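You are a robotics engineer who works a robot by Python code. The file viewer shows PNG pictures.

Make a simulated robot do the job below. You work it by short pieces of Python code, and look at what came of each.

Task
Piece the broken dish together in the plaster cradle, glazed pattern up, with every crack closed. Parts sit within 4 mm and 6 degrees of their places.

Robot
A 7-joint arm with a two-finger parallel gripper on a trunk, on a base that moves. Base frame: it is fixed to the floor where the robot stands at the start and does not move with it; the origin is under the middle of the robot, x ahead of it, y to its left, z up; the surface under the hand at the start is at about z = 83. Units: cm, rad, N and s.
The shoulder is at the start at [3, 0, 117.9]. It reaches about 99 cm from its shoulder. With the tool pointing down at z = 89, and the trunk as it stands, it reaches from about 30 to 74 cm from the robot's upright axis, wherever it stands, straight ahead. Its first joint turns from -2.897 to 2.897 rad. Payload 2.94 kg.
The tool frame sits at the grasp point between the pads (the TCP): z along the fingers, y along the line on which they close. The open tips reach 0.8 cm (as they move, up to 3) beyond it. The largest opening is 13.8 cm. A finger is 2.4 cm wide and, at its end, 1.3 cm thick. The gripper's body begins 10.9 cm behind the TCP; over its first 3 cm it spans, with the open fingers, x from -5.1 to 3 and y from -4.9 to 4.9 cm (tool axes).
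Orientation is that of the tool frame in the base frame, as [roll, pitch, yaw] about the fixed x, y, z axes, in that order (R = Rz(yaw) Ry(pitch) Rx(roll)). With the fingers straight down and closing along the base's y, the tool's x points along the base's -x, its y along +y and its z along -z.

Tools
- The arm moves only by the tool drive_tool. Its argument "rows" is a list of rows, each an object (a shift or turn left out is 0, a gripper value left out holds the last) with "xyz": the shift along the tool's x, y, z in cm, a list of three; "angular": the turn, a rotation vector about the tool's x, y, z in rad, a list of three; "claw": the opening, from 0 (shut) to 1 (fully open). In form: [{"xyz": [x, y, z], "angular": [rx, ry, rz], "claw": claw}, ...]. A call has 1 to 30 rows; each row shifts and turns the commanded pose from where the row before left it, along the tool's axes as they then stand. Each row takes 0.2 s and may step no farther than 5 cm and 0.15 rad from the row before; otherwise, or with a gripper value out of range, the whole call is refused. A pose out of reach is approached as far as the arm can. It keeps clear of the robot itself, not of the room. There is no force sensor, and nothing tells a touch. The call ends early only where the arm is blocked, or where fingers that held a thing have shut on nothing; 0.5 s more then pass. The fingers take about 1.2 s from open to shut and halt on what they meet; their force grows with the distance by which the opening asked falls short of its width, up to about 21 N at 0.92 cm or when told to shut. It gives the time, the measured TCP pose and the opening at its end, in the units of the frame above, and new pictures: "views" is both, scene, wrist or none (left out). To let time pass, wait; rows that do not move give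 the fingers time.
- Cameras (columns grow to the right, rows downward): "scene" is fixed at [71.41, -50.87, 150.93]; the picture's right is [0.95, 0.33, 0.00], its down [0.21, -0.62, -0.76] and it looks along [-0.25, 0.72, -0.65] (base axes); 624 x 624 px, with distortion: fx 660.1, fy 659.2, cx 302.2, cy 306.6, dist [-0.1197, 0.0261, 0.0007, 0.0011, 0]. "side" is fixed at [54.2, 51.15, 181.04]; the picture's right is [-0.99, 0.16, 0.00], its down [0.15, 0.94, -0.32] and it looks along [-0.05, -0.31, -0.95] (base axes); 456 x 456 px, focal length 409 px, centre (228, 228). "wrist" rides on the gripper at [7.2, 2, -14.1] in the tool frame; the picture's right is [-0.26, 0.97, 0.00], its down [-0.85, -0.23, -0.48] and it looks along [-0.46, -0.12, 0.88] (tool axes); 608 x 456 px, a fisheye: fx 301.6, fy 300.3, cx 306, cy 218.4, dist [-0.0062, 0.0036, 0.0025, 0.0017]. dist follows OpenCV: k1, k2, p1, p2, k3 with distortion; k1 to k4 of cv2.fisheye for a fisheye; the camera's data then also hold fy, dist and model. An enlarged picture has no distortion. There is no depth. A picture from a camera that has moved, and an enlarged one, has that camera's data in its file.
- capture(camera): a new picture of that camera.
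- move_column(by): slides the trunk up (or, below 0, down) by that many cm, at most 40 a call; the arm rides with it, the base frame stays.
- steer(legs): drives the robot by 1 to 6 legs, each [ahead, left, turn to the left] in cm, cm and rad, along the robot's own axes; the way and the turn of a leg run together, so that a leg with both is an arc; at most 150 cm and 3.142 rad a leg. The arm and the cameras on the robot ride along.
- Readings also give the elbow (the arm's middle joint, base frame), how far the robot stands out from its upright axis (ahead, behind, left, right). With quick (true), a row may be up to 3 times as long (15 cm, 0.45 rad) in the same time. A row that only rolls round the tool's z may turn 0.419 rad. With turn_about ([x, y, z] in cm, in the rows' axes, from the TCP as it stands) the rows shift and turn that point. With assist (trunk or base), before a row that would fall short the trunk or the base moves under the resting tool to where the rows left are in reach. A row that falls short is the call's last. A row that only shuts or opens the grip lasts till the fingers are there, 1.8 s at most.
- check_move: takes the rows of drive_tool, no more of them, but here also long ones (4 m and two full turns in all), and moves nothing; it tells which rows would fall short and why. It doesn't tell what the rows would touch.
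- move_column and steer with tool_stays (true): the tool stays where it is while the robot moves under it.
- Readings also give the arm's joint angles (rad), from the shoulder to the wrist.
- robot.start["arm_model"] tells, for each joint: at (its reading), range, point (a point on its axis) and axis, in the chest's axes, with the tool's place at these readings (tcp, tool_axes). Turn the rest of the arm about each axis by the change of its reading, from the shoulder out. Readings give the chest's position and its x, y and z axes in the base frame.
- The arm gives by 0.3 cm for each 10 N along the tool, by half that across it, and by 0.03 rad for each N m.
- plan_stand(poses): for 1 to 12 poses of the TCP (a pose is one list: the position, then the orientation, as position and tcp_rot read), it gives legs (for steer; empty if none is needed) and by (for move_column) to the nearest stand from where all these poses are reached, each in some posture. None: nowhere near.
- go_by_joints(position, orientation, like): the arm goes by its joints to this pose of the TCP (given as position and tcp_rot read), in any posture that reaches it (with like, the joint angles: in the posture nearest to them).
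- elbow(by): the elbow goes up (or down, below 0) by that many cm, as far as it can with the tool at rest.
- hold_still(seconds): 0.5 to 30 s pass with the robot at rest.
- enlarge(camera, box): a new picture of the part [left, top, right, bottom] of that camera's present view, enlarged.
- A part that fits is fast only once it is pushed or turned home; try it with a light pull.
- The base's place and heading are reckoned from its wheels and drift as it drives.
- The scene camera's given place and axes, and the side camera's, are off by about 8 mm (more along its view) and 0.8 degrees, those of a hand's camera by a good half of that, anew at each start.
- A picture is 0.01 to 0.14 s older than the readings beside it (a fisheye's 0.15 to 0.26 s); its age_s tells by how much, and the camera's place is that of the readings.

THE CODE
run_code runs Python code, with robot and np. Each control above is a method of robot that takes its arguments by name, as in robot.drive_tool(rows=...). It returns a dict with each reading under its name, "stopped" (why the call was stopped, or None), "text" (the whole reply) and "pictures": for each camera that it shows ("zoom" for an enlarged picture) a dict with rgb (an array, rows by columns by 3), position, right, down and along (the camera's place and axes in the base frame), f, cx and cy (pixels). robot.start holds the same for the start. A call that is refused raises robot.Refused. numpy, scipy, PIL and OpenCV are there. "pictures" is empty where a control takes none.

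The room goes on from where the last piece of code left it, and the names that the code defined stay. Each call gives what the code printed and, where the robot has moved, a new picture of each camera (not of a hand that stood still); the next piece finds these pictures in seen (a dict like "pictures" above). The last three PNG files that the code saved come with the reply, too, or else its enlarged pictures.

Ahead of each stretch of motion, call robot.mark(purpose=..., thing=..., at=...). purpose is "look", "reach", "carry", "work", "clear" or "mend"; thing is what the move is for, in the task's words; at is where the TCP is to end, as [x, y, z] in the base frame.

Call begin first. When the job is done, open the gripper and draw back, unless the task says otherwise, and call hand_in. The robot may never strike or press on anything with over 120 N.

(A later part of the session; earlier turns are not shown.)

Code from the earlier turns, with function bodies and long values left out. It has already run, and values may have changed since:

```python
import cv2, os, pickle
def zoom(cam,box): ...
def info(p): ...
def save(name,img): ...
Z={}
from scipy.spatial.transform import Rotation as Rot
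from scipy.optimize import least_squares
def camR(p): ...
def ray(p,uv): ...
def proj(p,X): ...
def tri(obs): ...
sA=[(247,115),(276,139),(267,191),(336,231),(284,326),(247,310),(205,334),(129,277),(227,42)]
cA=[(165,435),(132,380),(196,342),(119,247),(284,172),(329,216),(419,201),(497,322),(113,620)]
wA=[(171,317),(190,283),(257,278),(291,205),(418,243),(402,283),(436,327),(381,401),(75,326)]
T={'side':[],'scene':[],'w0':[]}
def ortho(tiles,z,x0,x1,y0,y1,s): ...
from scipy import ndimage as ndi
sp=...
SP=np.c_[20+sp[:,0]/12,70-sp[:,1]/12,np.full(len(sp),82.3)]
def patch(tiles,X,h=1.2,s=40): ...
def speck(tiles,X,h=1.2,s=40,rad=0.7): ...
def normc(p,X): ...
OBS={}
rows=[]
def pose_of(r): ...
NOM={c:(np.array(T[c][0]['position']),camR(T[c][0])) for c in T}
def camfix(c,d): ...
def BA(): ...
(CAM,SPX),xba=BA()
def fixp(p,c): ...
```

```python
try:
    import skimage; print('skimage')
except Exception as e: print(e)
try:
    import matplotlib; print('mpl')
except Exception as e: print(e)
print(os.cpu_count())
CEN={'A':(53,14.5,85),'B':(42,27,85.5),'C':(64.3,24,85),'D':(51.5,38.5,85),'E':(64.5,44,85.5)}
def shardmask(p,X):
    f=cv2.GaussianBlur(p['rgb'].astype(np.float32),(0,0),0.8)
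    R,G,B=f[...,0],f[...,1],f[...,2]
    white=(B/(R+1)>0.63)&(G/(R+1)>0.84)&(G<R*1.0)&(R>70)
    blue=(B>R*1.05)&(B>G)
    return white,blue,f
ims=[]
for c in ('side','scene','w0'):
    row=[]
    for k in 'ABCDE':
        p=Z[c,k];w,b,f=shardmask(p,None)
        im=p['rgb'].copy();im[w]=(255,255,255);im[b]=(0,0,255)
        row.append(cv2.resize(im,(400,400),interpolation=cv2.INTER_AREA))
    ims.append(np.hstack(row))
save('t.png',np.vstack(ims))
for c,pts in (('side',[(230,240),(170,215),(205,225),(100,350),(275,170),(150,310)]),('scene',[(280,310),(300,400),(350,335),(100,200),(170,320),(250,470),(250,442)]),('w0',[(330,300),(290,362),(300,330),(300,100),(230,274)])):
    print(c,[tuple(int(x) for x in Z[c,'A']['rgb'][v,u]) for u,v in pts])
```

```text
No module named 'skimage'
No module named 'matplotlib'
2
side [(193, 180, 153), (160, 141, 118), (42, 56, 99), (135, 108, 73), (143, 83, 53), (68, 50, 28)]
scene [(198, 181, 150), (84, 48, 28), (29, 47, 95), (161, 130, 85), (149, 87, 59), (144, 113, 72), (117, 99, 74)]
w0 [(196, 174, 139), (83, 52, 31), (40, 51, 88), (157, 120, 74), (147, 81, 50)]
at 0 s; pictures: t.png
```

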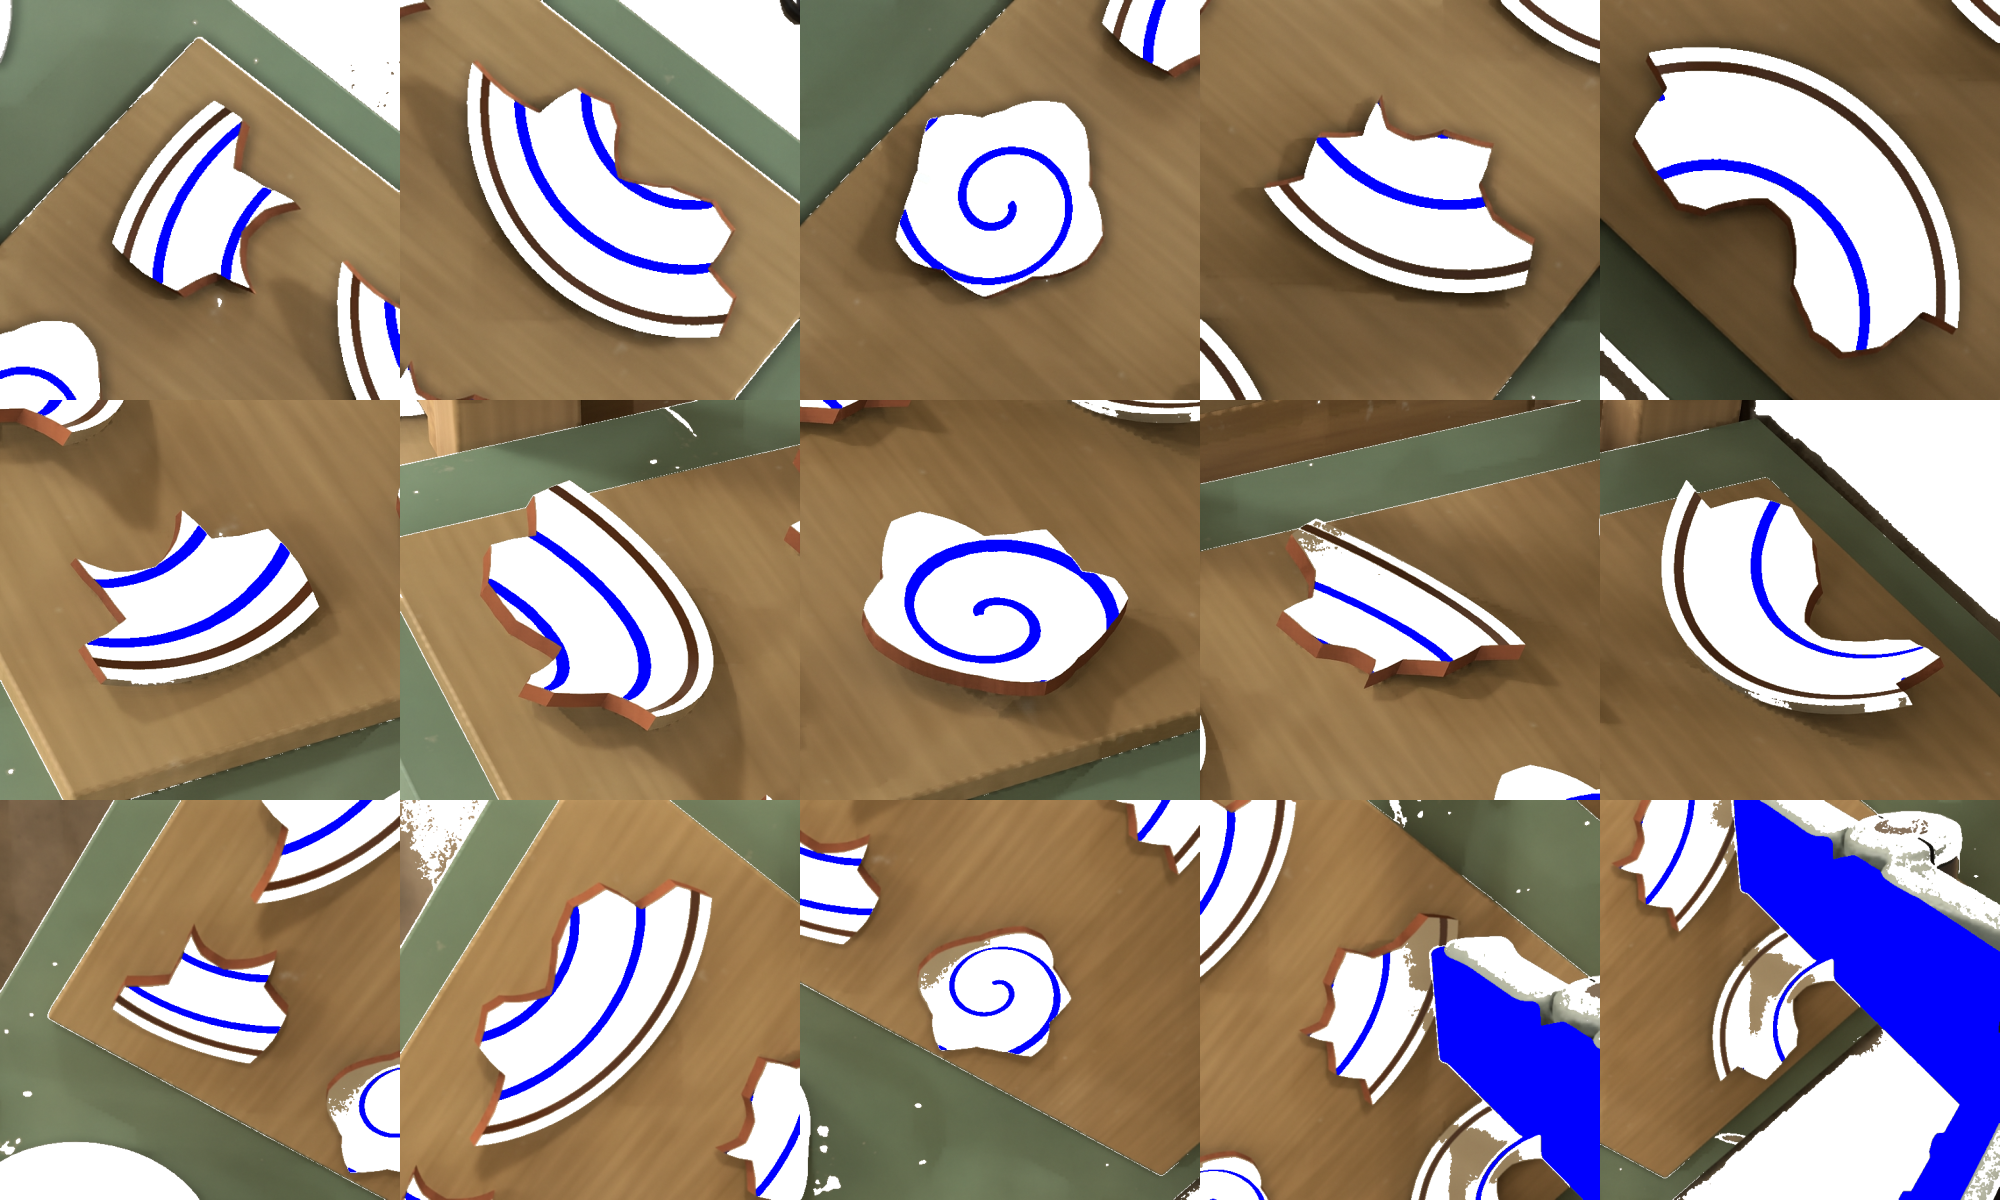

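```python
def samp(im,uv):
    uv=np.asarray(uv)
    if im.ndim==2: return ndi.map_coordinates(im,[uv[...,1],uv[...,0]],order=1,mode='nearest')
    return np.stack([ndi.map_coordinates(im[...,i],[uv[...,1],uv[...,0]],order=1,mode='nearest') for i in range(3)],-1)
def edges(rgb,sig=1.0,th=3.0,off=2.5):
    f=rgb.astype(float);g=f.mean(2)
    gx=ndi.gaussian_filter(g,sig,order=(0,1));gy=ndi.gaussian_filter(g,sig,order=(1,0));m=np.hypot(gx,gy)
    v,u=np.nonzero(m>th);uv=np.c_[u,v].astype(float);n=np.c_[gx[v,u],gy[v,u]]/m[v,u][:,None]
    a=samp(m,uv-n);b=m[v,u];c=samp(m,uv+n);k=(b>=a)&(b>c)
    t=0.5*(a-c)/(a-2*b+c-1e-9);uv=(uv+n*t[:,None])[k];n=n[k]
    fs=ndi.gaussian_filter(f,(0.7,0.7,0))
    return dict(uv=uv,n=n,m=b[k],dark=samp(fs,uv-off*n),br=samp(fs,uv+off*n))
def classify(e):
    d=e['dark'];b=e['br']
    white=(b[:,2]/b[:,0]>0.6)&(b[:,1]/b[:,0]>0.81)&(b[:,1]<b[:,0]*0.99)&(b[:,0]>70)
    cl=np.zeros(len(d),int)
    cl[white]=3
    cl[white&(d[:,2]>d[:,0]*1.1)&(d[:,2]>d[:,1]*1.1)]=1
    cl[white&(d[:,1]<d[:,0]*0.73)&(d[:,0]<b[:,0]*0.62)&(d[:,2]<d[:,1])]=2
    e['cl']=cl;return e
ED={}
ims=[]
COL={1:(0,255,255),2:(255,0,255),3:(0,255,0)}
for c in ('side','scene','w0'):
    row=[]
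    for k in 'ABCDE':
        p=Z[c,k];e=classify(edges(p['rgb'],off=3 if c=='w0' else 2.5));ED[c,k]=e
        im=p['rgb'].copy()
        for (u,v),l in zip(e['uv'],e['cl']):
            if l: cv2.circle(im,(int(round(u)),int(round(v))),1,COL[l],-1)
        row.append(cv2.resize(im,(400,400),interpolation=cv2.INTER_AREA))
    ims.append(np.hstack(row))
save('t.png',np.vstack(ims))
# cradle
def hitz(p,uv,z):
    d=ray(p,uv);t=(z-p['position'][2])/d[:,2];return p['position']+d*t[:,None]
def circ(cx,cy,r,z,n=360):
    a=np.linspace(0,2*np.pi,n);return np.c_[cx+r*np.cos(a),cy+r*np.sin(a),np.full(n,z)]
man={'side':{0:[(946-912,680-456),(1145-912,499-456),(1316-912,655-456),(1120-912,832-456)],1:[(959-912,680-456),(1145-912,509-456),(1304-912,655-456),(1120-912,818-456)],2:[(1087-912,692-456),(1148-912,636-456),(1206-912,688-456),(1145-912,744-456)]},
'scene':{0:[(63,255),(275,85),(561,312),(345,482)],1:[(80,258),(278,96),(543,310),(343,467)],2:[(218,312),(292,256),(381,332),(310,388)]}}
for j in range(3):
    def res(x):
        return np.concatenate([np.linalg.norm(hitz(fixp(Z[c,'K'],c),man[c][j],x[3])[:,:2]-x[:2],axis=1)-x[2] for c in man])
    s=least_squares(res,[70,0,8,88]);print(s.x,s.fun)
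```

```text
[70.195  0.117  9.039 87.761] [-0.019  0.016 -0.     0.012  0.005 -0.019  0.025 -0.021]
[70.178  0.07   8.417 87.803] [-0.023 -0.01   0.029 -0.021 -0.027  0.01   0.027  0.014]
[70.199  0.088  3.024 84.528] [-0.103  0.01   0.042 -0.027 -0.043  0.005  0.106  0.011]
at 0 s; pictures: t.png
```

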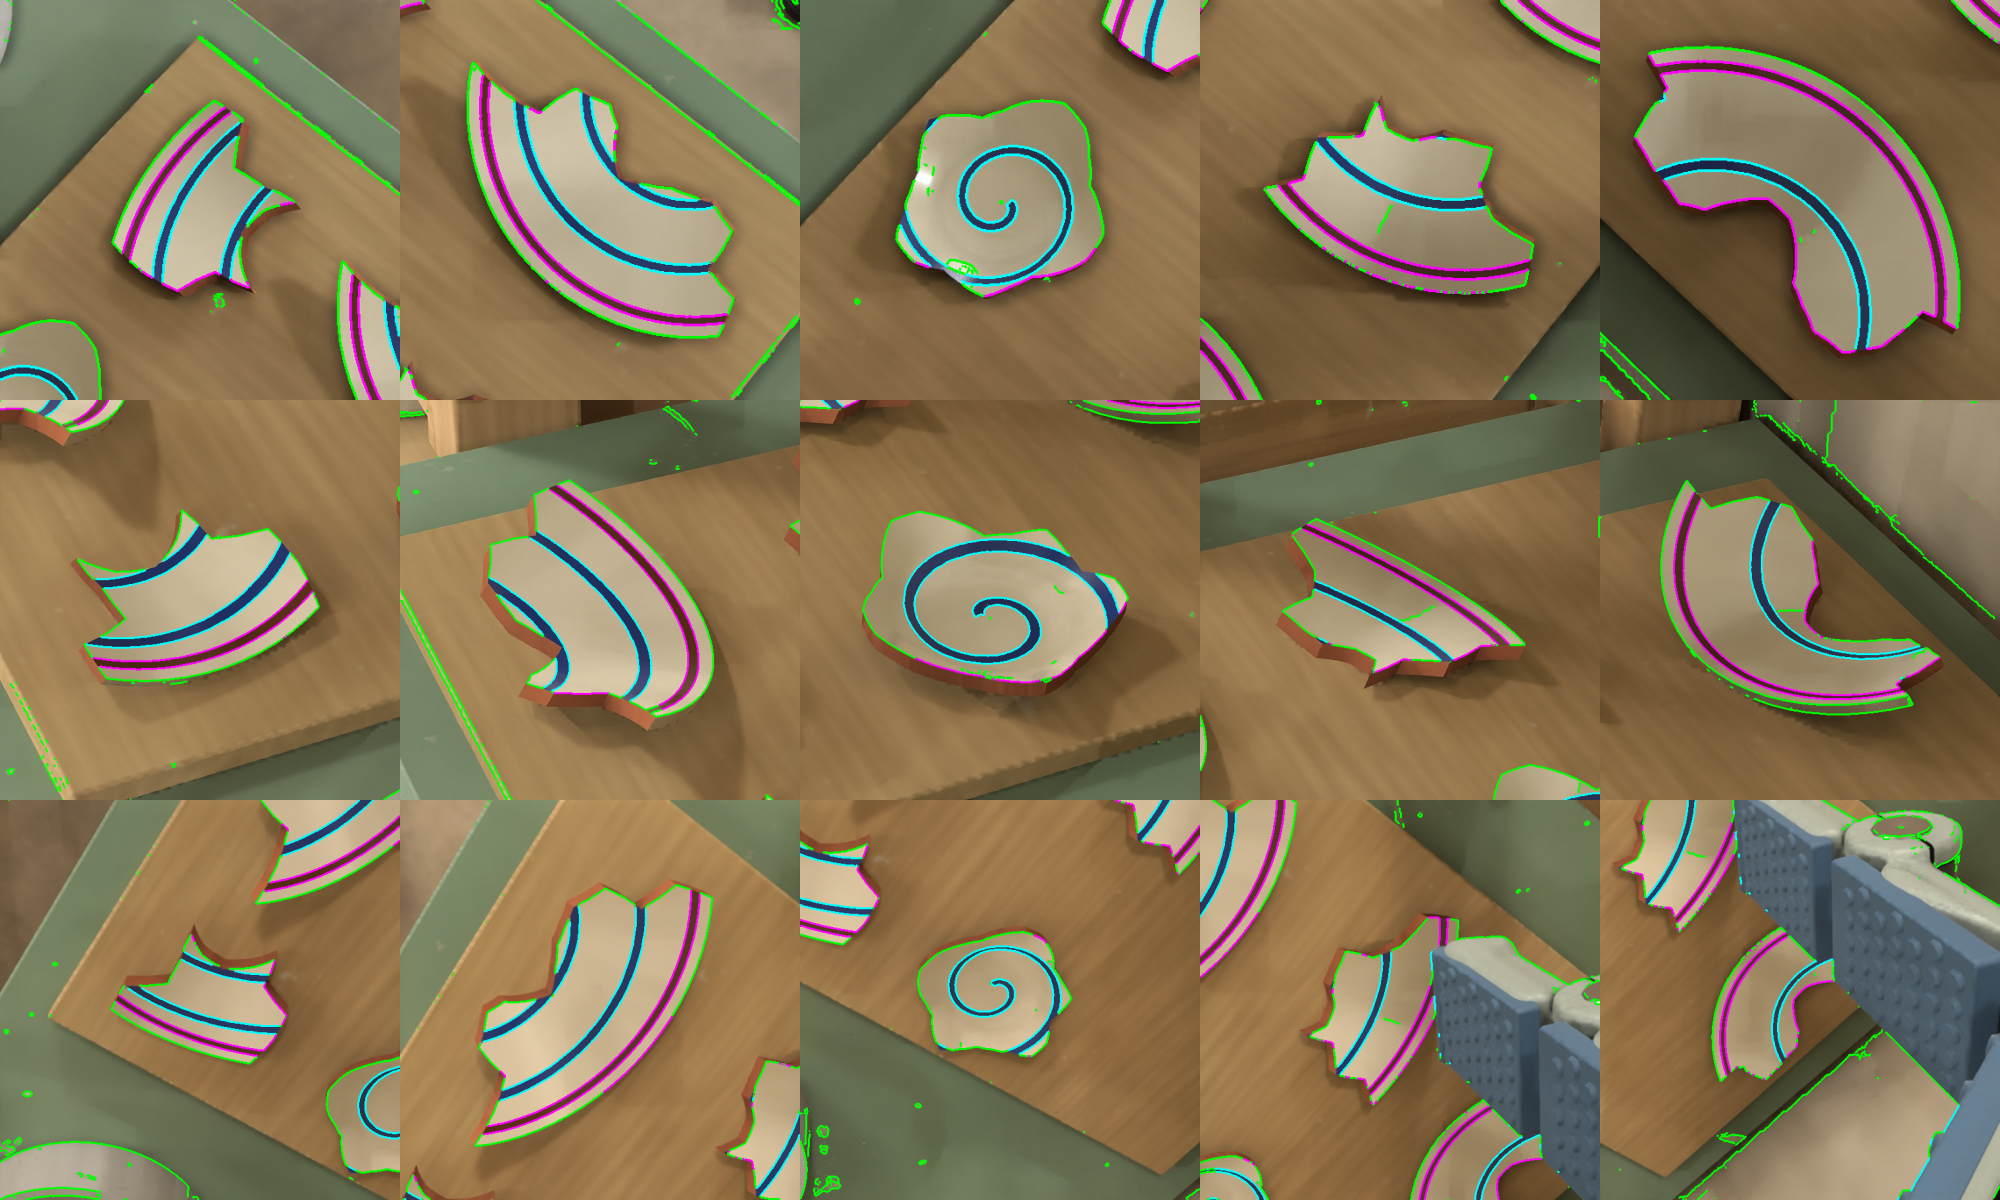

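```python
VS={'A':sA[:8],'B':[(82,72),(159,128),(201,101),(239,119),(249,203),(357,232),(377,266),(352,306),(379,342),(363,383)],
'D':[(74,214),(118,204),(135,156),(186,155),(204,114),(332,169),(318,211),(333,249),(379,279),(371,325)],
'E':[(408,374),(369,356),(322,395),(90,232),(41,155),(77,101),(57,61)],'C':[(238,233)]}
VC={'A':cA[:8],'B':[(401,495),(324,457),(239,456),(197,441),(252,385),(138,282),(143,226),(212,210),(211,149),(265,125)],
'D':[(507,381),(438,384),(388,409),(316,405),(267,426),(130,329),(176,307),(179,266),(144,207),(181,186)],
'E':[(135,125),(173,168),(245,151),(484,374),(530,401),(462,443),(478,459)],'C':[(287,330)]}
VX={}
for k in VS:
    o=[tri([(fixp(Z['side',k],'side'),a),(fixp(Z['scene',k],'scene'),b)]) for a,b in zip(VS[k],VC[k])]
    VX[k]=np.array([x for x,e in o]);print(k,np.c_[VX[k],[e[0] for x,e in o]],np.linalg.norm(VX[k][0]-VX[k][-1]))
from scipy.optimize import brentq
ch={k:np.linalg.norm(VX[k][0]-VX[k][-1]) for k in 'ABDE'}
R0=brentq(lambda R:sum(2*np.arcsin(c/2/R) for c in ch.values())-2*np.pi,10,13);print(R0,{k:np.degrees(2*np.arcsin(c/2/R0)) for k,c in ch.items()})
a=zoom('scene',[385,405,489,509]);b=zoom('side',[97,134,173,210]);c=zoom('wrist',[195,250,295,350])
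save('t.png',np.hstack([cv2.resize(cv2.normalize(x['rgb'],None,0,255,cv2.NORM_MINMAX),(620,620)) for x in (a,b,c)]))
```

```text
A [[51.38   9.2   85.446  0.06 ]
 [50.195 10.562 85.53   0.02 ]
 [50.983 12.758 84.995  0.03 ]
 [48.242 15.143 85.122  0.02 ]
 [51.167 19.129 85.043  0.03 ]
 [52.649 18.104 84.896  0.03 ]
 [54.635 19.021 85.2    0.06 ]
 [57.53  15.806 84.929  0.02 ]] 9.040553298243545
B [[46.597 19.459 87.442  0.01 ]
 [43.626 21.956 85.907  0.01 ]
 [41.643 21.085 86.084  0.   ]
 [40.106 21.96  85.494  0.02 ]
 [40.256 25.515 84.709  0.01 ]
 [36.104 27.707 85.569  0.03 ]
 [35.633 29.41  86.148  0.01 ]
 [37.027 30.914 86.     0.03 ]
 [36.334 32.718 86.692  0.02 ]
 [37.338 34.299 86.696  0.03 ]] 17.507890540606006
D [[57.676 36.486 85.758  0.03 ]
 [55.837 36.293 85.343  0.01 ]
 [54.863 34.485 85.526  0.   ]
 [52.794 34.682 85.018  0.02 ]
 [51.807 33.137 85.157  0.02 ]
 [46.948 36.208 85.186  0.02 ]
 [47.817 37.802 85.077  0.04 ]
 [47.451 39.438 85.327  0.01 ]
 [45.889 40.986 86.035  0.02 ]
 [46.51  42.701 85.817  0.03 ]] 12.779698708253893
E [[58.834 51.562 87.447  0.04 ]
 [60.255 50.692 86.728  0.04 ]
 [62.19  51.807 87.062  0.05 ]
 [70.545 44.426 85.708  0.02 ]
 [71.922 41.348 87.193  0.04 ]
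 [70.409 39.445 86.715  0.02 ]
 [70.927 37.866 87.409  0.02 ]] 18.2706581125125
C [[63.27  24.358 84.882  0.06 ]] 0.0
10.497107334031961 {'A': np.float64(51.01397530598139), 'B': np.float64(113.01100341786747), 'D': np.float64(74.99470655112177), 'E': np.float64(120.98031472502943)}
at 0 s; pictures: t.png
```

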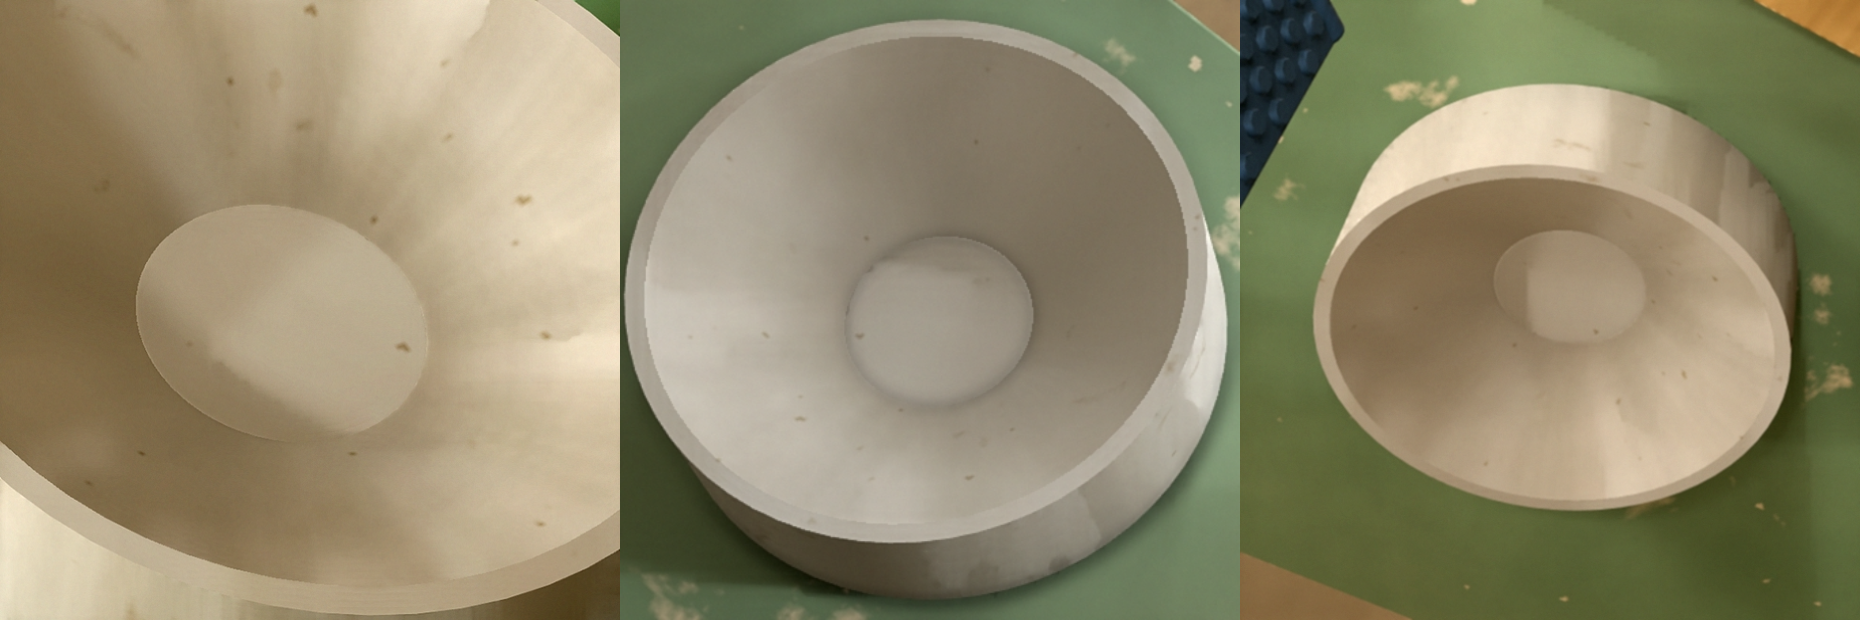

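```python
def SE(rv,t):
    M=np.eye(4);M[:3,:3]=Rot.from_rotvec(rv).as_matrix();M[:3,3]=t;return M
def ap(M,X): return np.asarray(X)@M[:3,:3].T+M[:3,3]
inv=np.linalg.inv
KN=np.array([0,2.0,2.4,2.8,3.2,3.6,5,6.5,8,9.5,10.5,14])
DM=dict(z=0.6*np.maximum(KN-2.8,0),R=10.5,b1=9.65,b2=10.05,r0=9.0,pitch=2.7,w=0.22)
def prof(r,D=None): return np.interp(r,KN,(D or DM)['z'])
def hitdish(M,C,d,D=None,t0=None,dz=0):
    Mi=inv(M);o=ap(Mi,C);dd=d@Mi[:3,:3].T;D=D or DM
    t=np.full(len(d),t0,float) if np.isscalar(t0) else t0.copy()
    sl=np.diff(D['z'])/np.diff(KN)
    for _ in range(7):
        X=o+dd*t[:,None];r=np.hypot(X[:,0],X[:,1])+1e-9
        f=X[:,2]-prof(r,D)-dz;s=sl[np.clip(np.searchsorted(KN,r)-1,0,len(sl)-1)]
        g=dd[:,2]-s*(X[:,0]*dd[:,0]+X[:,1]*dd[:,1])/r;g=np.minimum(g,-0.1)
        t=t-np.clip(f/g,-3,3)
    return o+dd*t[:,None],t
SPAN={'A':(0,51),'B':(51,164),'D':(164,239),'E':(239,360)}
POSE={}
def kabsch(a,b):
    R,_=Rot.align_vectors(b-b.mean(0),a-a.mean(0));M=np.eye(4);M[:3,:3]=R.as_matrix();M[:3,3]=b.mean(0)-R.apply(a.mean(0));return M
def dp(r,th): 
    r=np.asarray(r,float);th=np.radians(th);return np.stack(np.broadcast_arrays(r*np.cos(th),r*np.sin(th),prof(r)),-1)
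for k,(a,b) in SPAN.items():
    V=VX[k];best=None
    for yaw in range(0,360,45):
        def res(x):
            X=ap(inv(SE(x[:3],x[3:])),V)
            return np.r_[X[0]-dp(10.5,a),X[-1]-dp(10.5,b),X[:,2]-prof(np.hypot(X[:,0],X[:,1]))]
        m=np.radians((a+b)/2);R_=Rot.from_rotvec([0,0,np.radians(yaw)])*Rot.from_rotvec(0.54*np.array([-np.sin(m),np.cos(m),0]))
        s=least_squares(res,np.r_[R_.as_rotvec(),V.mean(0)-R_.apply(dp(7,(a+b)/2))])
        if SE(s.x[:3],s.x[3:])[2,2]>0.6 and (best is None or s.cost<best.cost):best=s
    POSE[k]=SE(best.x[:3],best.x[3:]);X=ap(inv(POSE[k]),V)
    print(k,best.cost,np.degrees(np.arccos(POSE[k][2,2])));print(np.c_[np.hypot(X[:,0],X[:,1]),np.degrees(np.arctan2(X[:,1],X[:,0]))%360].T)
POSE['C']=SE([0,0,0],[63.25,24.3,84.75])
def dishview(p,M,s=40,h=11.5):
    xs=np.arange(-h,h,1/s);X,Y=np.meshgrid(xs,-xs);P=np.stack([X,Y,prof(np.hypot(X,Y))],-1).reshape(-1,3)
    uv=proj(p,ap(M,P)).astype(np.float32)
    return cv2.remap(p['rgb'],uv[:,0].reshape(X.shape),uv[:,1].reshape(X.shape),cv2.INTER_LINEAR)
save('t.png',np.vstack([np.hstack([dishview(fixp(Z[c,k],c),POSE[k],16) for k in 'ABCDE']) for c in ('side','scene')]))
```

```text
A 0.014187272291605012 31.478069625374573
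[[ 10.511   9.016   7.64    4.749   4.416   5.9     7.456  10.491]
 [  0.003 356.733   9.05  356.701  61.858  54.759  66.42   50.997]]
B 0.005208233936521492 31.276637916934785
[[ 10.523   7.442   5.91    4.419   5.176   4.655   6.146   7.529   9.055  10.487]
 [ 51.059  65.148  54.632  62.368 105.701 163.336 171.396 161.157 168.622 163.941]]
D 0.009373966079993763 30.959558409013354
[[ 10.467   9.036   7.552   6.1     4.666   4.907   6.292   7.669   9.078  10.535]
 [164.02  168.972 161.228 172.238 163.588 237.323 228.788 232.938 243.917 238.981]]
E 0.0026287340566793693 29.96262925628834
[[ 10.5     9.107   7.723   4.69    7.646   9.07   10.488]
 [238.98  243.555 232.648 357.225   9.389 356.493   0.02 ]]
at 0 s; pictures: t.png
```

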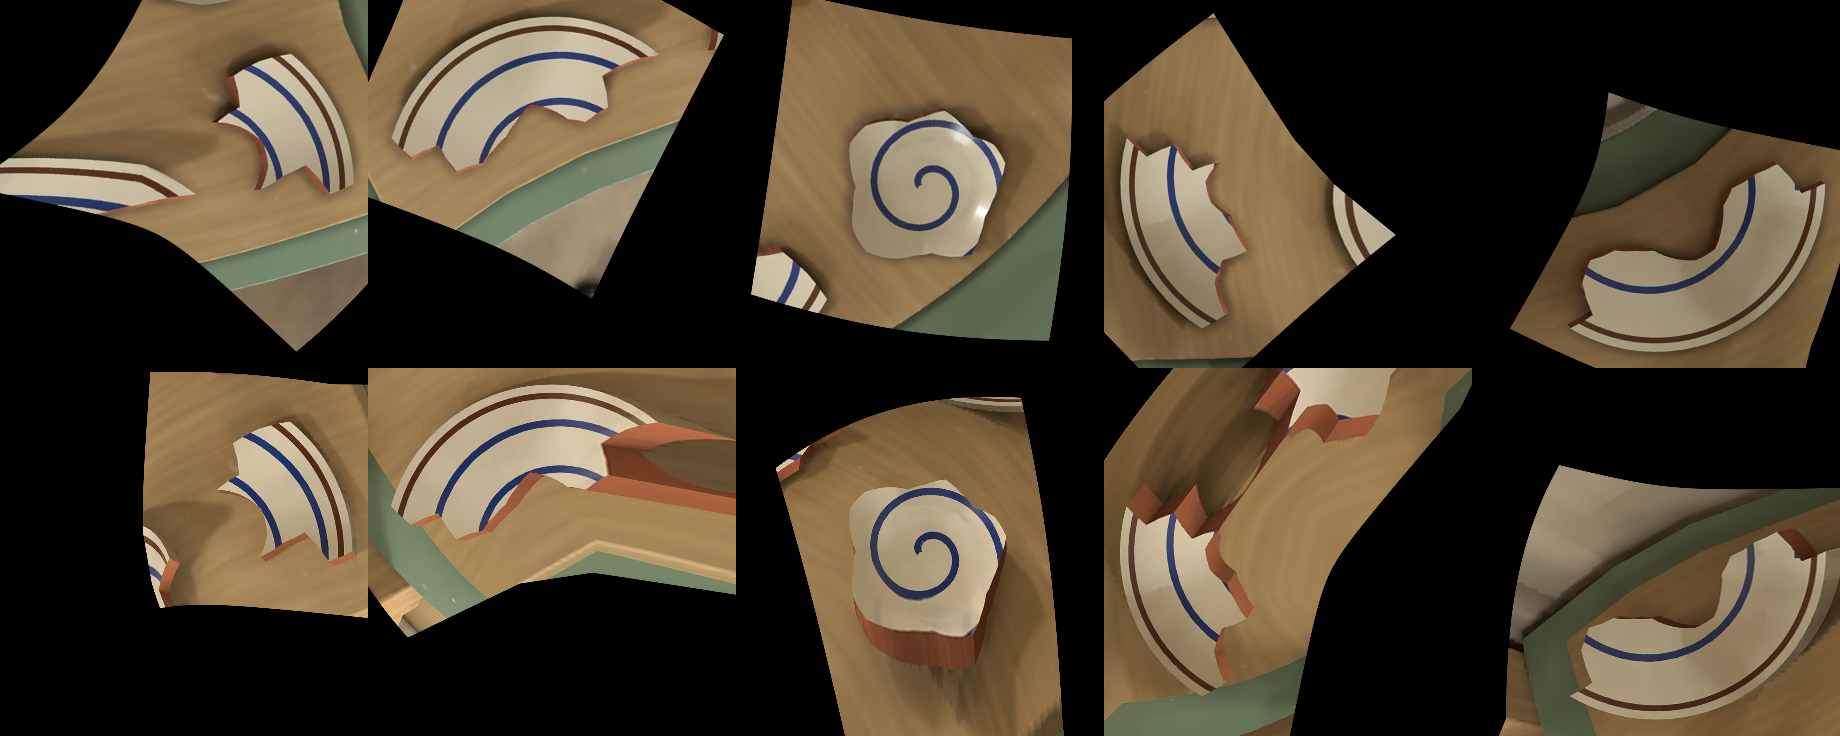

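```python
POSE['C']=SE([0,0,np.radians(-159)],[63.35,24.2,84.75])
def curve(cid,th,D):
    r=np.where(cid==0,D['r0']-D['pitch']*th/2/np.pi-D['w'],np.where(cid==1,D['r0']-D['pitch']*th/2/np.pi+D['w'],np.where(cid==2,D['b1'],np.where(cid==3,D['b2'],D['R']))))
    return np.c_[r*np.cos(th),r*np.sin(th),prof(r,D)]
RANGE={'A':[(0,2,55),(0,362,412),(2,2,52),(4,3,49)],'B':[(0,66,160),(0,418,445),(0,490,520),(2,58,162),(4,54,161)],
'D':[(0,168,228),(2,169,238),(4,166,237)],'E':[(0,233,357),(2,244,356),(4,242,357)],'C':[(0,540,555),(0,600,1120)]}
from scipy.spatial import cKDTree
def samples(k,step=0.15):
    C=[];TH=[]
    for c,a,b in RANGE[k]:
        r=10 if c else DM['r0']-DM['pitch']*(a+b)/720
        th=np.radians(np.linspace(a,b,int(np.radians(b-a)*r/step)))
        for cc in ((c,c+1) if c<4 else (c,)):
            C.append(np.full(len(th),cc));TH.append(th)
    return np.concatenate(C),np.concatenate(TH)
def assoc(p,e,M,cid,th,D,maxd):
    X=curve(cid,th,D);W=ap(M,X);uv=proj(p,W);t=proj(p,ap(M,curve(cid,th+1e-3,D)))-uv;t/=np.linalg.norm(t,axis=1,keepdims=True)
    n=np.c_[-t[:,1],t[:,0]]  # outward
    sc=((W-p['position'])@p['along'])/p['f']
    sg=np.where((cid==1)|(cid==3),1,-1);out=[]
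    ok=np.zeros(len(cid),bool);tg=np.zeros((len(cid),2))
    for cls,cs in (((1,),(0,1)),((2,),(2,3)),((2,3),(4,))):
        m=np.nonzero(np.isin(cid,cs))[0];ei=np.nonzero(np.isin(e['cl'],cls))[0]
        if len(m)==0 or len(ei)<40: continue
        d,j=cKDTree(e['uv'][ei]).query(uv[m],k=40);j=ei[j]
        good=(np.einsum('ikc,ic->ik',e['n'][j],n[m]*sg[m,None])>0.9)&(d*sc[m,None]<maxd)
        f=good.argmax(1);ok[m]=good.any(1);tg[m]=e['uv'][j[np.arange(len(m)),f]]
    return cid[ok],th[ok],tg[ok],n[ok]*sc[ok,None]
PP={(c,k):fixp(Z[c,k],c) for c in CAM for k in 'ABCDEK'}
keys=['R','b1','b2','r0','pitch','w']
def unp(x):
    D=dict(DM);D['z']=DM['z'].copy();D['z'][1:-1]+=x[30:40];D['z'][-1]=D['z'][-2]+(D['z'][-2]-D['z'][-4])/2.5*3.5
    for i,kk in enumerate(keys):D[kk]=DM[kk]+x[40+i]
    return {k:POSE[k]@SE(x[6*i:6*i+3],x[6*i+3:6*i+6]) for i,k in enumerate('ABCDE')},D
for maxd in (0.5,0.3,0.15,0.1,0.08):
    AS={(c,k):assoc(PP[c,k],ED[c,k],POSE[k],*samples(k),DM,maxd) for c in CAM for k in 'ABCDE'}
    def res(x):
        P,D=unp(x);r=[]
        for (c,k),(cid,th,tg,n) in AS.items():
            r.append(((proj(PP[c,k],ap(P[k],curve(cid,th,D)))-tg)*n).sum(1))
        r.append([ap(inv(P['A']),VX['A'][0])[1]])
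        sl=np.diff(D['z'])/np.diff(KN);r.append(np.diff(sl)[5:]*0.5);r.append(x*0.01)
        return np.concatenate(r)
    s=least_squares(res,np.zeros(46),loss='soft_l1',f_scale=0.02,max_nfev=15);POSE,DM=unp(s.x)
    print(maxd,len(s.fun),np.sqrt(np.mean(s.fun**2)))
print(DM,np.diff(DM['z'])/np.diff(KN))
for k in 'ABCDE':
    X=ap(inv(POSE[k]),VX[k]);print(k,np.degrees(np.arccos(POSE[k][2,2])),POSE[k][:3,3]);print(np.c_[np.hypot(X[:,0],X[:,1]),np.degrees(np.arctan2(X[:,1],X[:,0]))%360].T)
```

```text
0.5 5789 0.008668673802165001
0.3 6065 0.017593445233502345
0.15 6017 0.009538312153726582
0.1 6003 0.009501486288985887
0.08 5994 0.00940572805957206
{'z': array([0.   , 0.042, 0.027, 0.009, 0.099, 0.371, 1.241, 2.138, 3.04 , 3.934, 4.526, 6.606]), 'R': np.float64(10.565628181534809), 'b1': np.float64(9.67745760975884), 'b2': np.float64(10.036049030100912), 'r0': np.float64(8.866663308414578), 'pitch': np.float64(2.8824996330163626), 'w': np.float64(0.21877010318727888)} [ 0.021 -0.037 -0.045  0.226  0.679  0.622  0.598  0.601  0.596  0.592  0.594]
A 31.19165750546678 [46.783 19.651 86.247]
[[ 10.546   9.043   7.674   4.759   4.475   5.959   7.52   10.558]
 [  0.    356.798   9.142 357.13   61.778  54.643  66.128  50.726]]
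B 30.644491677201888 [35.715 22.896 86.19 ]
[[ 10.561   7.494   5.934   4.449   5.27    4.744   6.231   7.63    9.151  10.593]
 [ 52.217  66.409  56.107  64.055 106.682 163.193 171.202 161.135 168.542 163.927]]
C 0.3166883095786353 [63.596 24.142 84.787]
[[  0.391]
 [311.005]]
D 30.665535579836515 [47.493 31.207 86.182]
[[ 10.537   9.106   7.61    6.165   4.718   4.981   6.374   7.751   9.155  10.618]
 [164.412 169.375 161.761 172.769 164.367 236.971 228.592 232.712 243.608 238.737]]
E 30.716016577677646 [70.049 49.226 86.195]
[[ 10.591   9.209   7.813   4.739   7.651   9.097  10.5  ]
 [239.572 244.22  233.601 355.653   8.609 355.948 359.625]]
at 0 s; pictures: none, as the robot has not moved
```

```python
def outline(k,c='side'):
    p=PP[c,k];S=4
    f=cv2.resize(cv2.GaussianBlur(p['rgb'].astype(np.float32),(0,0),0.6),None,fx=S,fy=S,interpolation=cv2.INTER_LINEAR)
    s=50;h=11.5
    im=cv2.GaussianBlur(dishview(p,POSE[k],s,h).astype(np.float32),(0,0),1.0)
    R,G,B=im[...,0],im[...,1],im[...,2]
    xs=np.arange(-h,h,1/s);X,Y=np.meshgrid(xs,-xs);r=np.hypot(X,Y);th=np.degrees(np.arctan2(Y,X))
    m=(B/(R+1)>0.65)&(G/(R+1)>0.82)
    if k!='C':
        a,b=SPAN[k];m&=((th-a+20)%360<b-a+40)&(r>3.2)&(r<DM['R'])
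        # bridge brown band
        def at(rr): return cv2.remap(m.astype(np.uint8),((X*rr/(r+1e-9)+h)*s).astype(np.float32),((h-Y*rr/(r+1e-9))*s).astype(np.float32),cv2.INTER_NEAREST)>0
        band=(r>9.5)&(r<10.2);m=m|(band&at(9.5)&at(10.2))
    else: m&=r<6
    m=ndi.binary_opening(m,iterations=1)
    lab,n=ndi.label(m);m=lab==(np.argmax(np.bincount(lab.ravel())[1:])+1);m=ndi.binary_fill_holes(m)
    cs,_=cv2.findContours(m.astype(np.uint8),cv2.RETR_EXTERNAL,cv2.CHAIN_APPROX_NONE);q=max(cs,key=len)[:,0].astype(float)
    q=np.c_[q[:,0]/s-h,h-q[:,1]/s];rr=np.hypot(*q.T)
    q=q[~((rr>9.45)&(rr<10.25))]
    return resample(q,0.05)
def resample(q,st):
    q=np.vstack([q,q[:1]]);L=np.r_[0,np.cumsum(np.linalg.norm(np.diff(q,axis=0),axis=1))];t=np.arange(0,L[-1],st)
    return np.stack([np.interp(t,L,q[:,i]) for i in range(q.shape[1])],1)
OUT={k:ndi.gaussian_filter1d(outline(k),1,axis=0,mode='wrap') for k in 'ABCDE'}
KC={'A':(255,0,0),'B':(0,160,0),'C':(0,0,0),'D':(255,0,255),'E':(0,140,255)}
def assembled(s=48,h=11.5):
    n=len(np.arange(-h,h,1/s));out=np.full((n,n,3),255,np.uint8)
    for k in 'ABCDE':
        m=np.zeros((n,n),np.uint8);q=np.round(np.c_[(OUT[k][:,0]+h)*s,(h-OUT[k][:,1])*s]).astype(np.int32);cv2.fillPoly(m,[q],1)
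        out[m>0]=dishview(PP['side',k],POSE[k],s,h)[m>0]
    for k in 'ABCDE':
        q=np.round(np.c_[(OUT[k][:,0]+h)*s,(h-OUT[k][:,1])*s]).astype(np.int32);cv2.polylines(out,[q],True,KC[k],1);cv2.putText(out,k,tuple(int(a) for a in q.mean(0)),0,1,KC[k],2)
    return out
save('t.png',assembled())
```

```text
at 0 s; pictures: t.png
```

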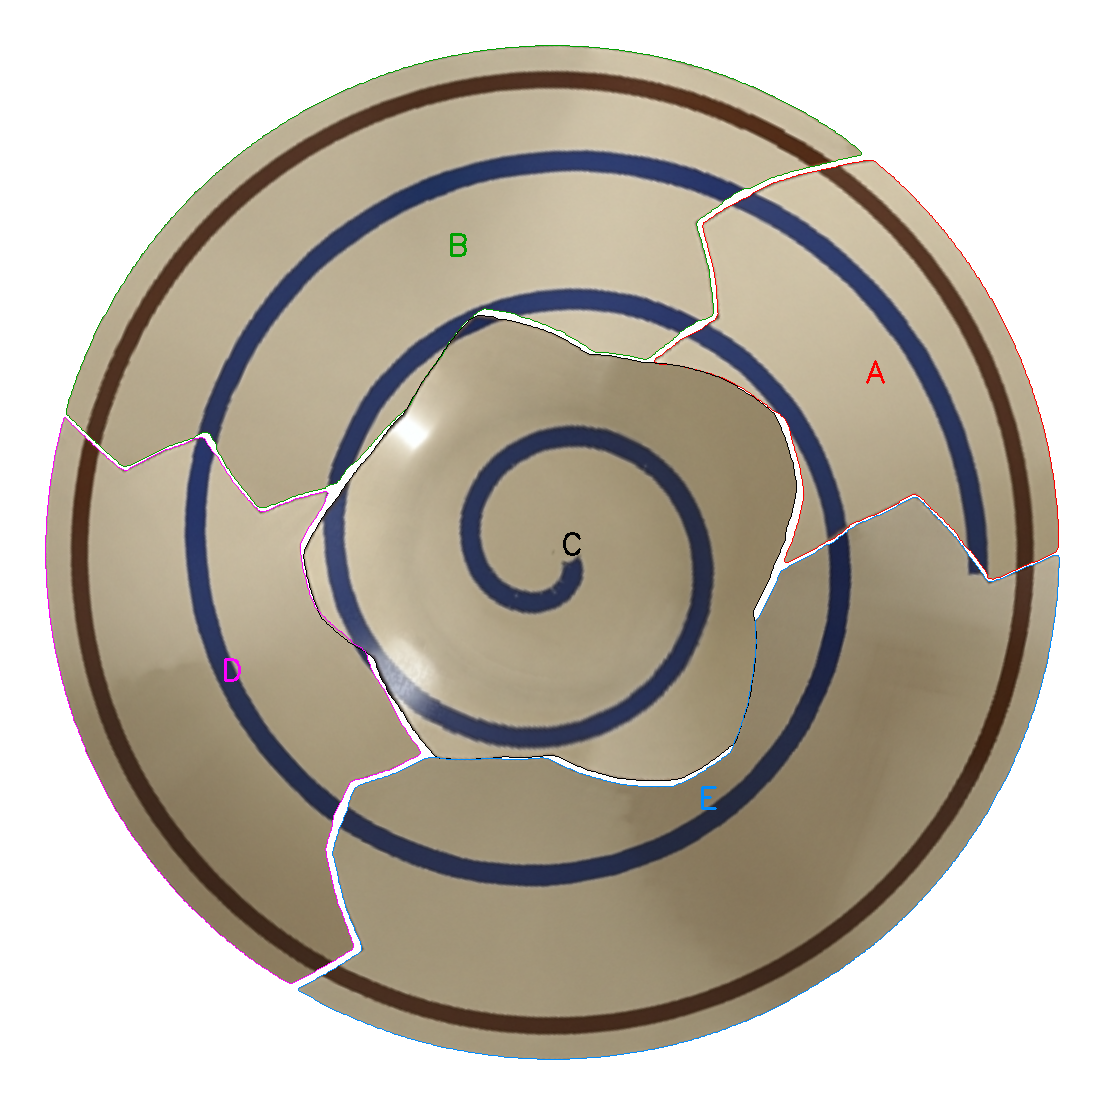

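```python
def rot2(q,a): c,s=np.cos(a),np.sin(a);return q@np.array([[c,s],[-s,c]])
def sdfgrid(q,s=50,h=13):
    n=int(2*h*s);m=np.zeros((n,n),np.uint8);cv2.fillPoly(m,[np.round((q+h)*s*16).astype(np.int32)],1,shift=4)
    yy,xx=np.indices((n,n));d,_=cKDTree(resample(q,0.02)).query(np.c_[xx.ravel()/s-h,yy.ravel()/s-h],distance_upper_bound=3);d=np.minimum(d,3).reshape(n,n)
    return np.where(m>0,-d,d)
def sd(k,q): return samp(SDF[k],(q[...,:2]+13)*50)
SDF={k:sdfgrid(OUT[k]) for k in OUT}
pairs=[('A','B'),('B','D'),('D','E'),('E','A')]+[(k,'C') for k in 'ABDE']
sel={(a,b):OUT[a][sd(b,OUT[a])<0.25] for a,b in pairs}
def res(x):
    an=dict(zip('ABCDE',np.r_[0,x[:4]]))
    return np.concatenate([sd(b,rot2(sel[a,b],an[a]-an[b]))-x[4] for a,b in pairs])
s=least_squares(res,[0.001,0.001,0.001,0.001,0.1],loss='soft_l1',f_scale=0.02,diff_step=0.05);print(np.degrees(s.x[:4]),s.x[4],np.sqrt(np.mean(s.fun**2)))
an=dict(zip('ABCDE',np.r_[0,s.x[:4]]))
SEAT={k:SE([0,0,an[k]],[0,0,0]) for k in an}   # shard frame -> dish frame
def P3(k,dz=0,st=1): q=OUT[k][::st];return np.c_[q,prof(np.hypot(*q.T))+dz]
def draw(im,p,X,col,closed=True):
    cv2.polylines(im,[np.round(proj(p,X)*16).astype(np.int32)],closed,col,1,cv2.LINE_AA,4)
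ims=[]
for k in 'BCDE':
    p=PP['scene',k];im=p['rgb'].copy();draw(im,p,ap(POSE[k],P3(k)),(0,255,0));draw(im,p,ap(POSE[k],P3(k,-0.8)),(0,255,255));ims.append(im[100:540])
save('t.png',np.vstack([np.hstack(ims[:2]),np.hstack(ims[2:])]))
for k in 'ABDE': print(k,ap(POSE[k],P3(k))[:,2].min())
F={}
F['scene']=zoom('scene',[170,0,300,130]);F['side']=zoom('side',[285,175,365,255]);F['wl']=zoom('wrist',[120,205,230,315]);F['wr']=zoom('wrist',[405,140,515,250])
save('t2.png',np.vstack([np.hstack([F['scene']['rgb'],cv2.resize(F['side']['rgb'],(624,624))]),np.pad(np.hstack([F['wl']['rgb'],F['wr']['rgb']]),((0,0),(0,32),(0,0)))]))
```

```text
[-0.197 -2.348  0.064 -0.334] 0.08398537547775162 0.033505956431810376
A 84.67989313117627
B 84.70819687692715
D 84.69133935203124
E 84.70928052229488
at 0 s; pictures: t.png, t2.png
```

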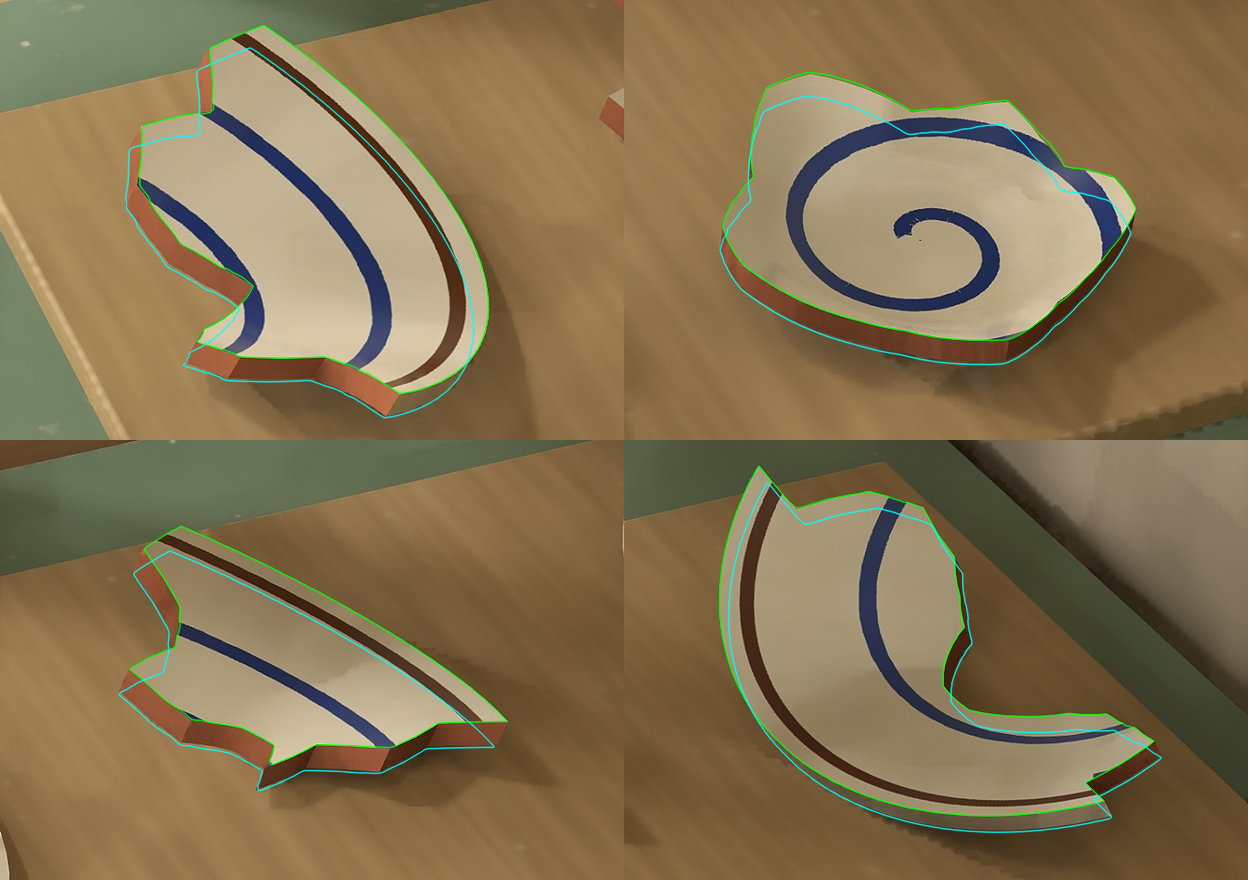

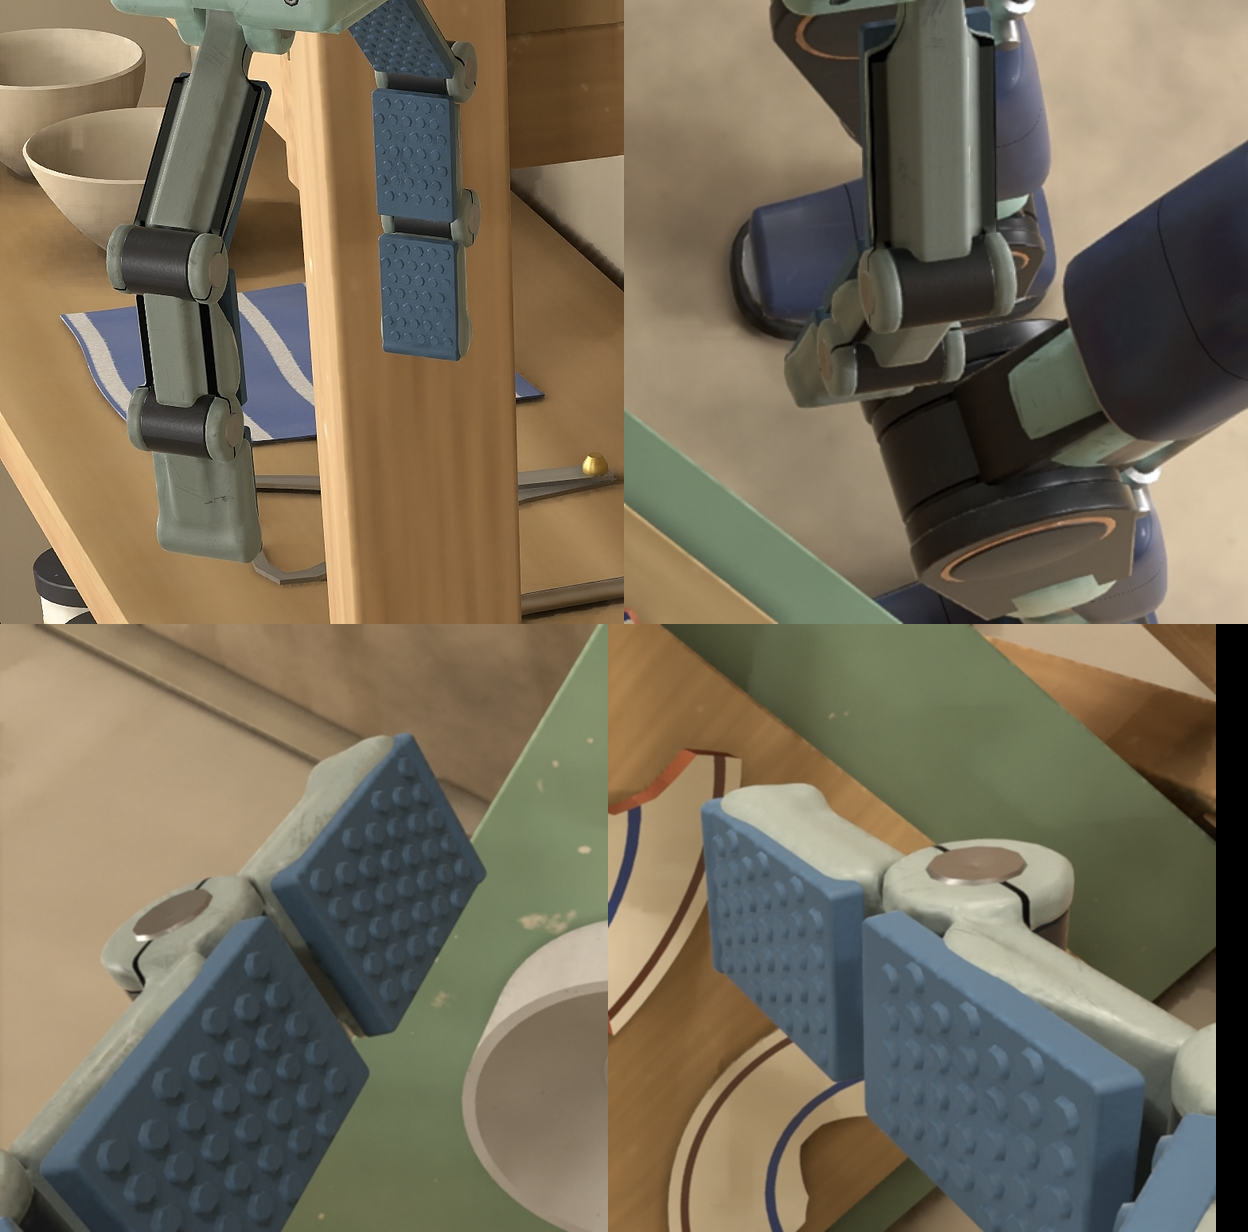

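```python
T0=pose_of(robot.start)
for a,b in (((384,353),(96,179)),((458,360),(106,346)),((381,237),(227,273)),((456,243),(228,456)),((377,215),(257,297)),((452,221),(258,487)),((373,92),(505,474))):
    X,e=tri([(fixp(F['scene'],'scene'),a),(fixp(F['wr'],'w0'),b)]);print(ap(inv(T0),X),e)
for nm,pts,y in (('wr',[(96,179),(106,346),(227,273),(228,456)],6.9),('wl',[(410,111),(486,251),(272,257),(367,408)],-6.9)):
    for p in (F[nm],fixp(F[nm],'w0')):
        o=ap(inv(T0),p['position']);d=ray(p,pts)@T0[:3,:3];print(nm,(o+d*((y-o[1])/d[:,1])[:,None]).round(2).tolist())
# centres of mass
COM={}
for k in 'ABCDE':
    yy,xx=np.nonzero(SDF[k]<0);q=np.c_[xx,yy]/50-13;c=np.r_[q.mean(0),prof(np.hypot(*q.T)).mean()-0.39];COM[k]=c
    print(k,'vol',len(q)/2500*0.78,'r',np.hypot(*c[:2]),'th',np.degrees(np.arctan2(c[1],c[0]))%360,ap(POSE[k],c),'lowest line',np.degrees(np.arctan2(-POSE[k][2,1],-POSE[k][2,0]))%360)
def down(yaw):  # closing axis along yaw (deg)
    a=np.radians(yaw);y=np.array([np.cos(a),np.sin(a),0]);z=np.array([0,0,-1.]);return np.c_[np.cross(y,z),y,z]
def eul(R): return list(Rot.from_matrix(R).as_euler('xyz'))
print(robot.plan_stand(poses=[[65,44,86.5]+eul(down(46)),[65,44,98]+eul(down(46)),[70,0,88]+eul(down(46)),[43,27,86.5]+eul(down(35))])['text'])
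```

```text
[1.147 7.244 0.718] [0.01 0.01]
[-1.266  7.174  0.609] [0. 0.]
[ 1.112  7.368 -2.65 ] [0.01 0.01]
[-1.213  7.357 -2.694] [0.06 0.06]
[ 1.153  7.328 -3.311] [0.03 0.03]
[-1.165  7.329 -3.36 ] [0.01 0.01]
[ 1.118  7.465 -6.709] [0.06 0.06]
wr [[1.39, 6.9, 0.31], [-1.03, 6.9, 0.4], [1.52, 6.9, -3.19], [-0.68, 6.9, -3.13]]
wr [[1.56, 6.9, -0.32], [-0.8, 6.9, -0.22], [1.67, 6.9, -3.69], [-0.48, 6.9, -3.61]]
wl [[1.13, -6.9, 0.67], [-1.26, -6.9, 0.67], [1.42, -6.9, -3.03], [-0.77, -6.9, -3.06]]
wl [[1.06, -6.9, 0.77], [-1.37, -6.9, 0.77], [1.35, -6.9, -3.01], [-0.87, -6.9, -3.04]]
A vol 32.473584 r 7.840124933588012 th 30.15260874607382 [53.129 14.555 84.553] lowest line 32.56092854583241
B vol 65.634192 r 6.8646089449473155 th 112.61428377298014 [41.585 27.155 84.964] lowest line 113.06168635683868
C vol 56.152511999999994 r 0.20709658902369826 th 345.65118192480696 [63.388 24.138 84.789] lowest line 160.13476270108924
D vol 41.890368 r 7.625455722716172 th 202.09308553012931 [51.265 38.208 84.644] lowest line 200.5589387967736
E vol 74.27815199999999 r 6.502793368153294 th 299.5249275635608 [64.833 44.648 85.145] lowest line 300.1980010607284
legs: [[15.0, 0.0, 0.0]]
by: 0.0
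at 0 s; pictures: scene, wrist, side
```

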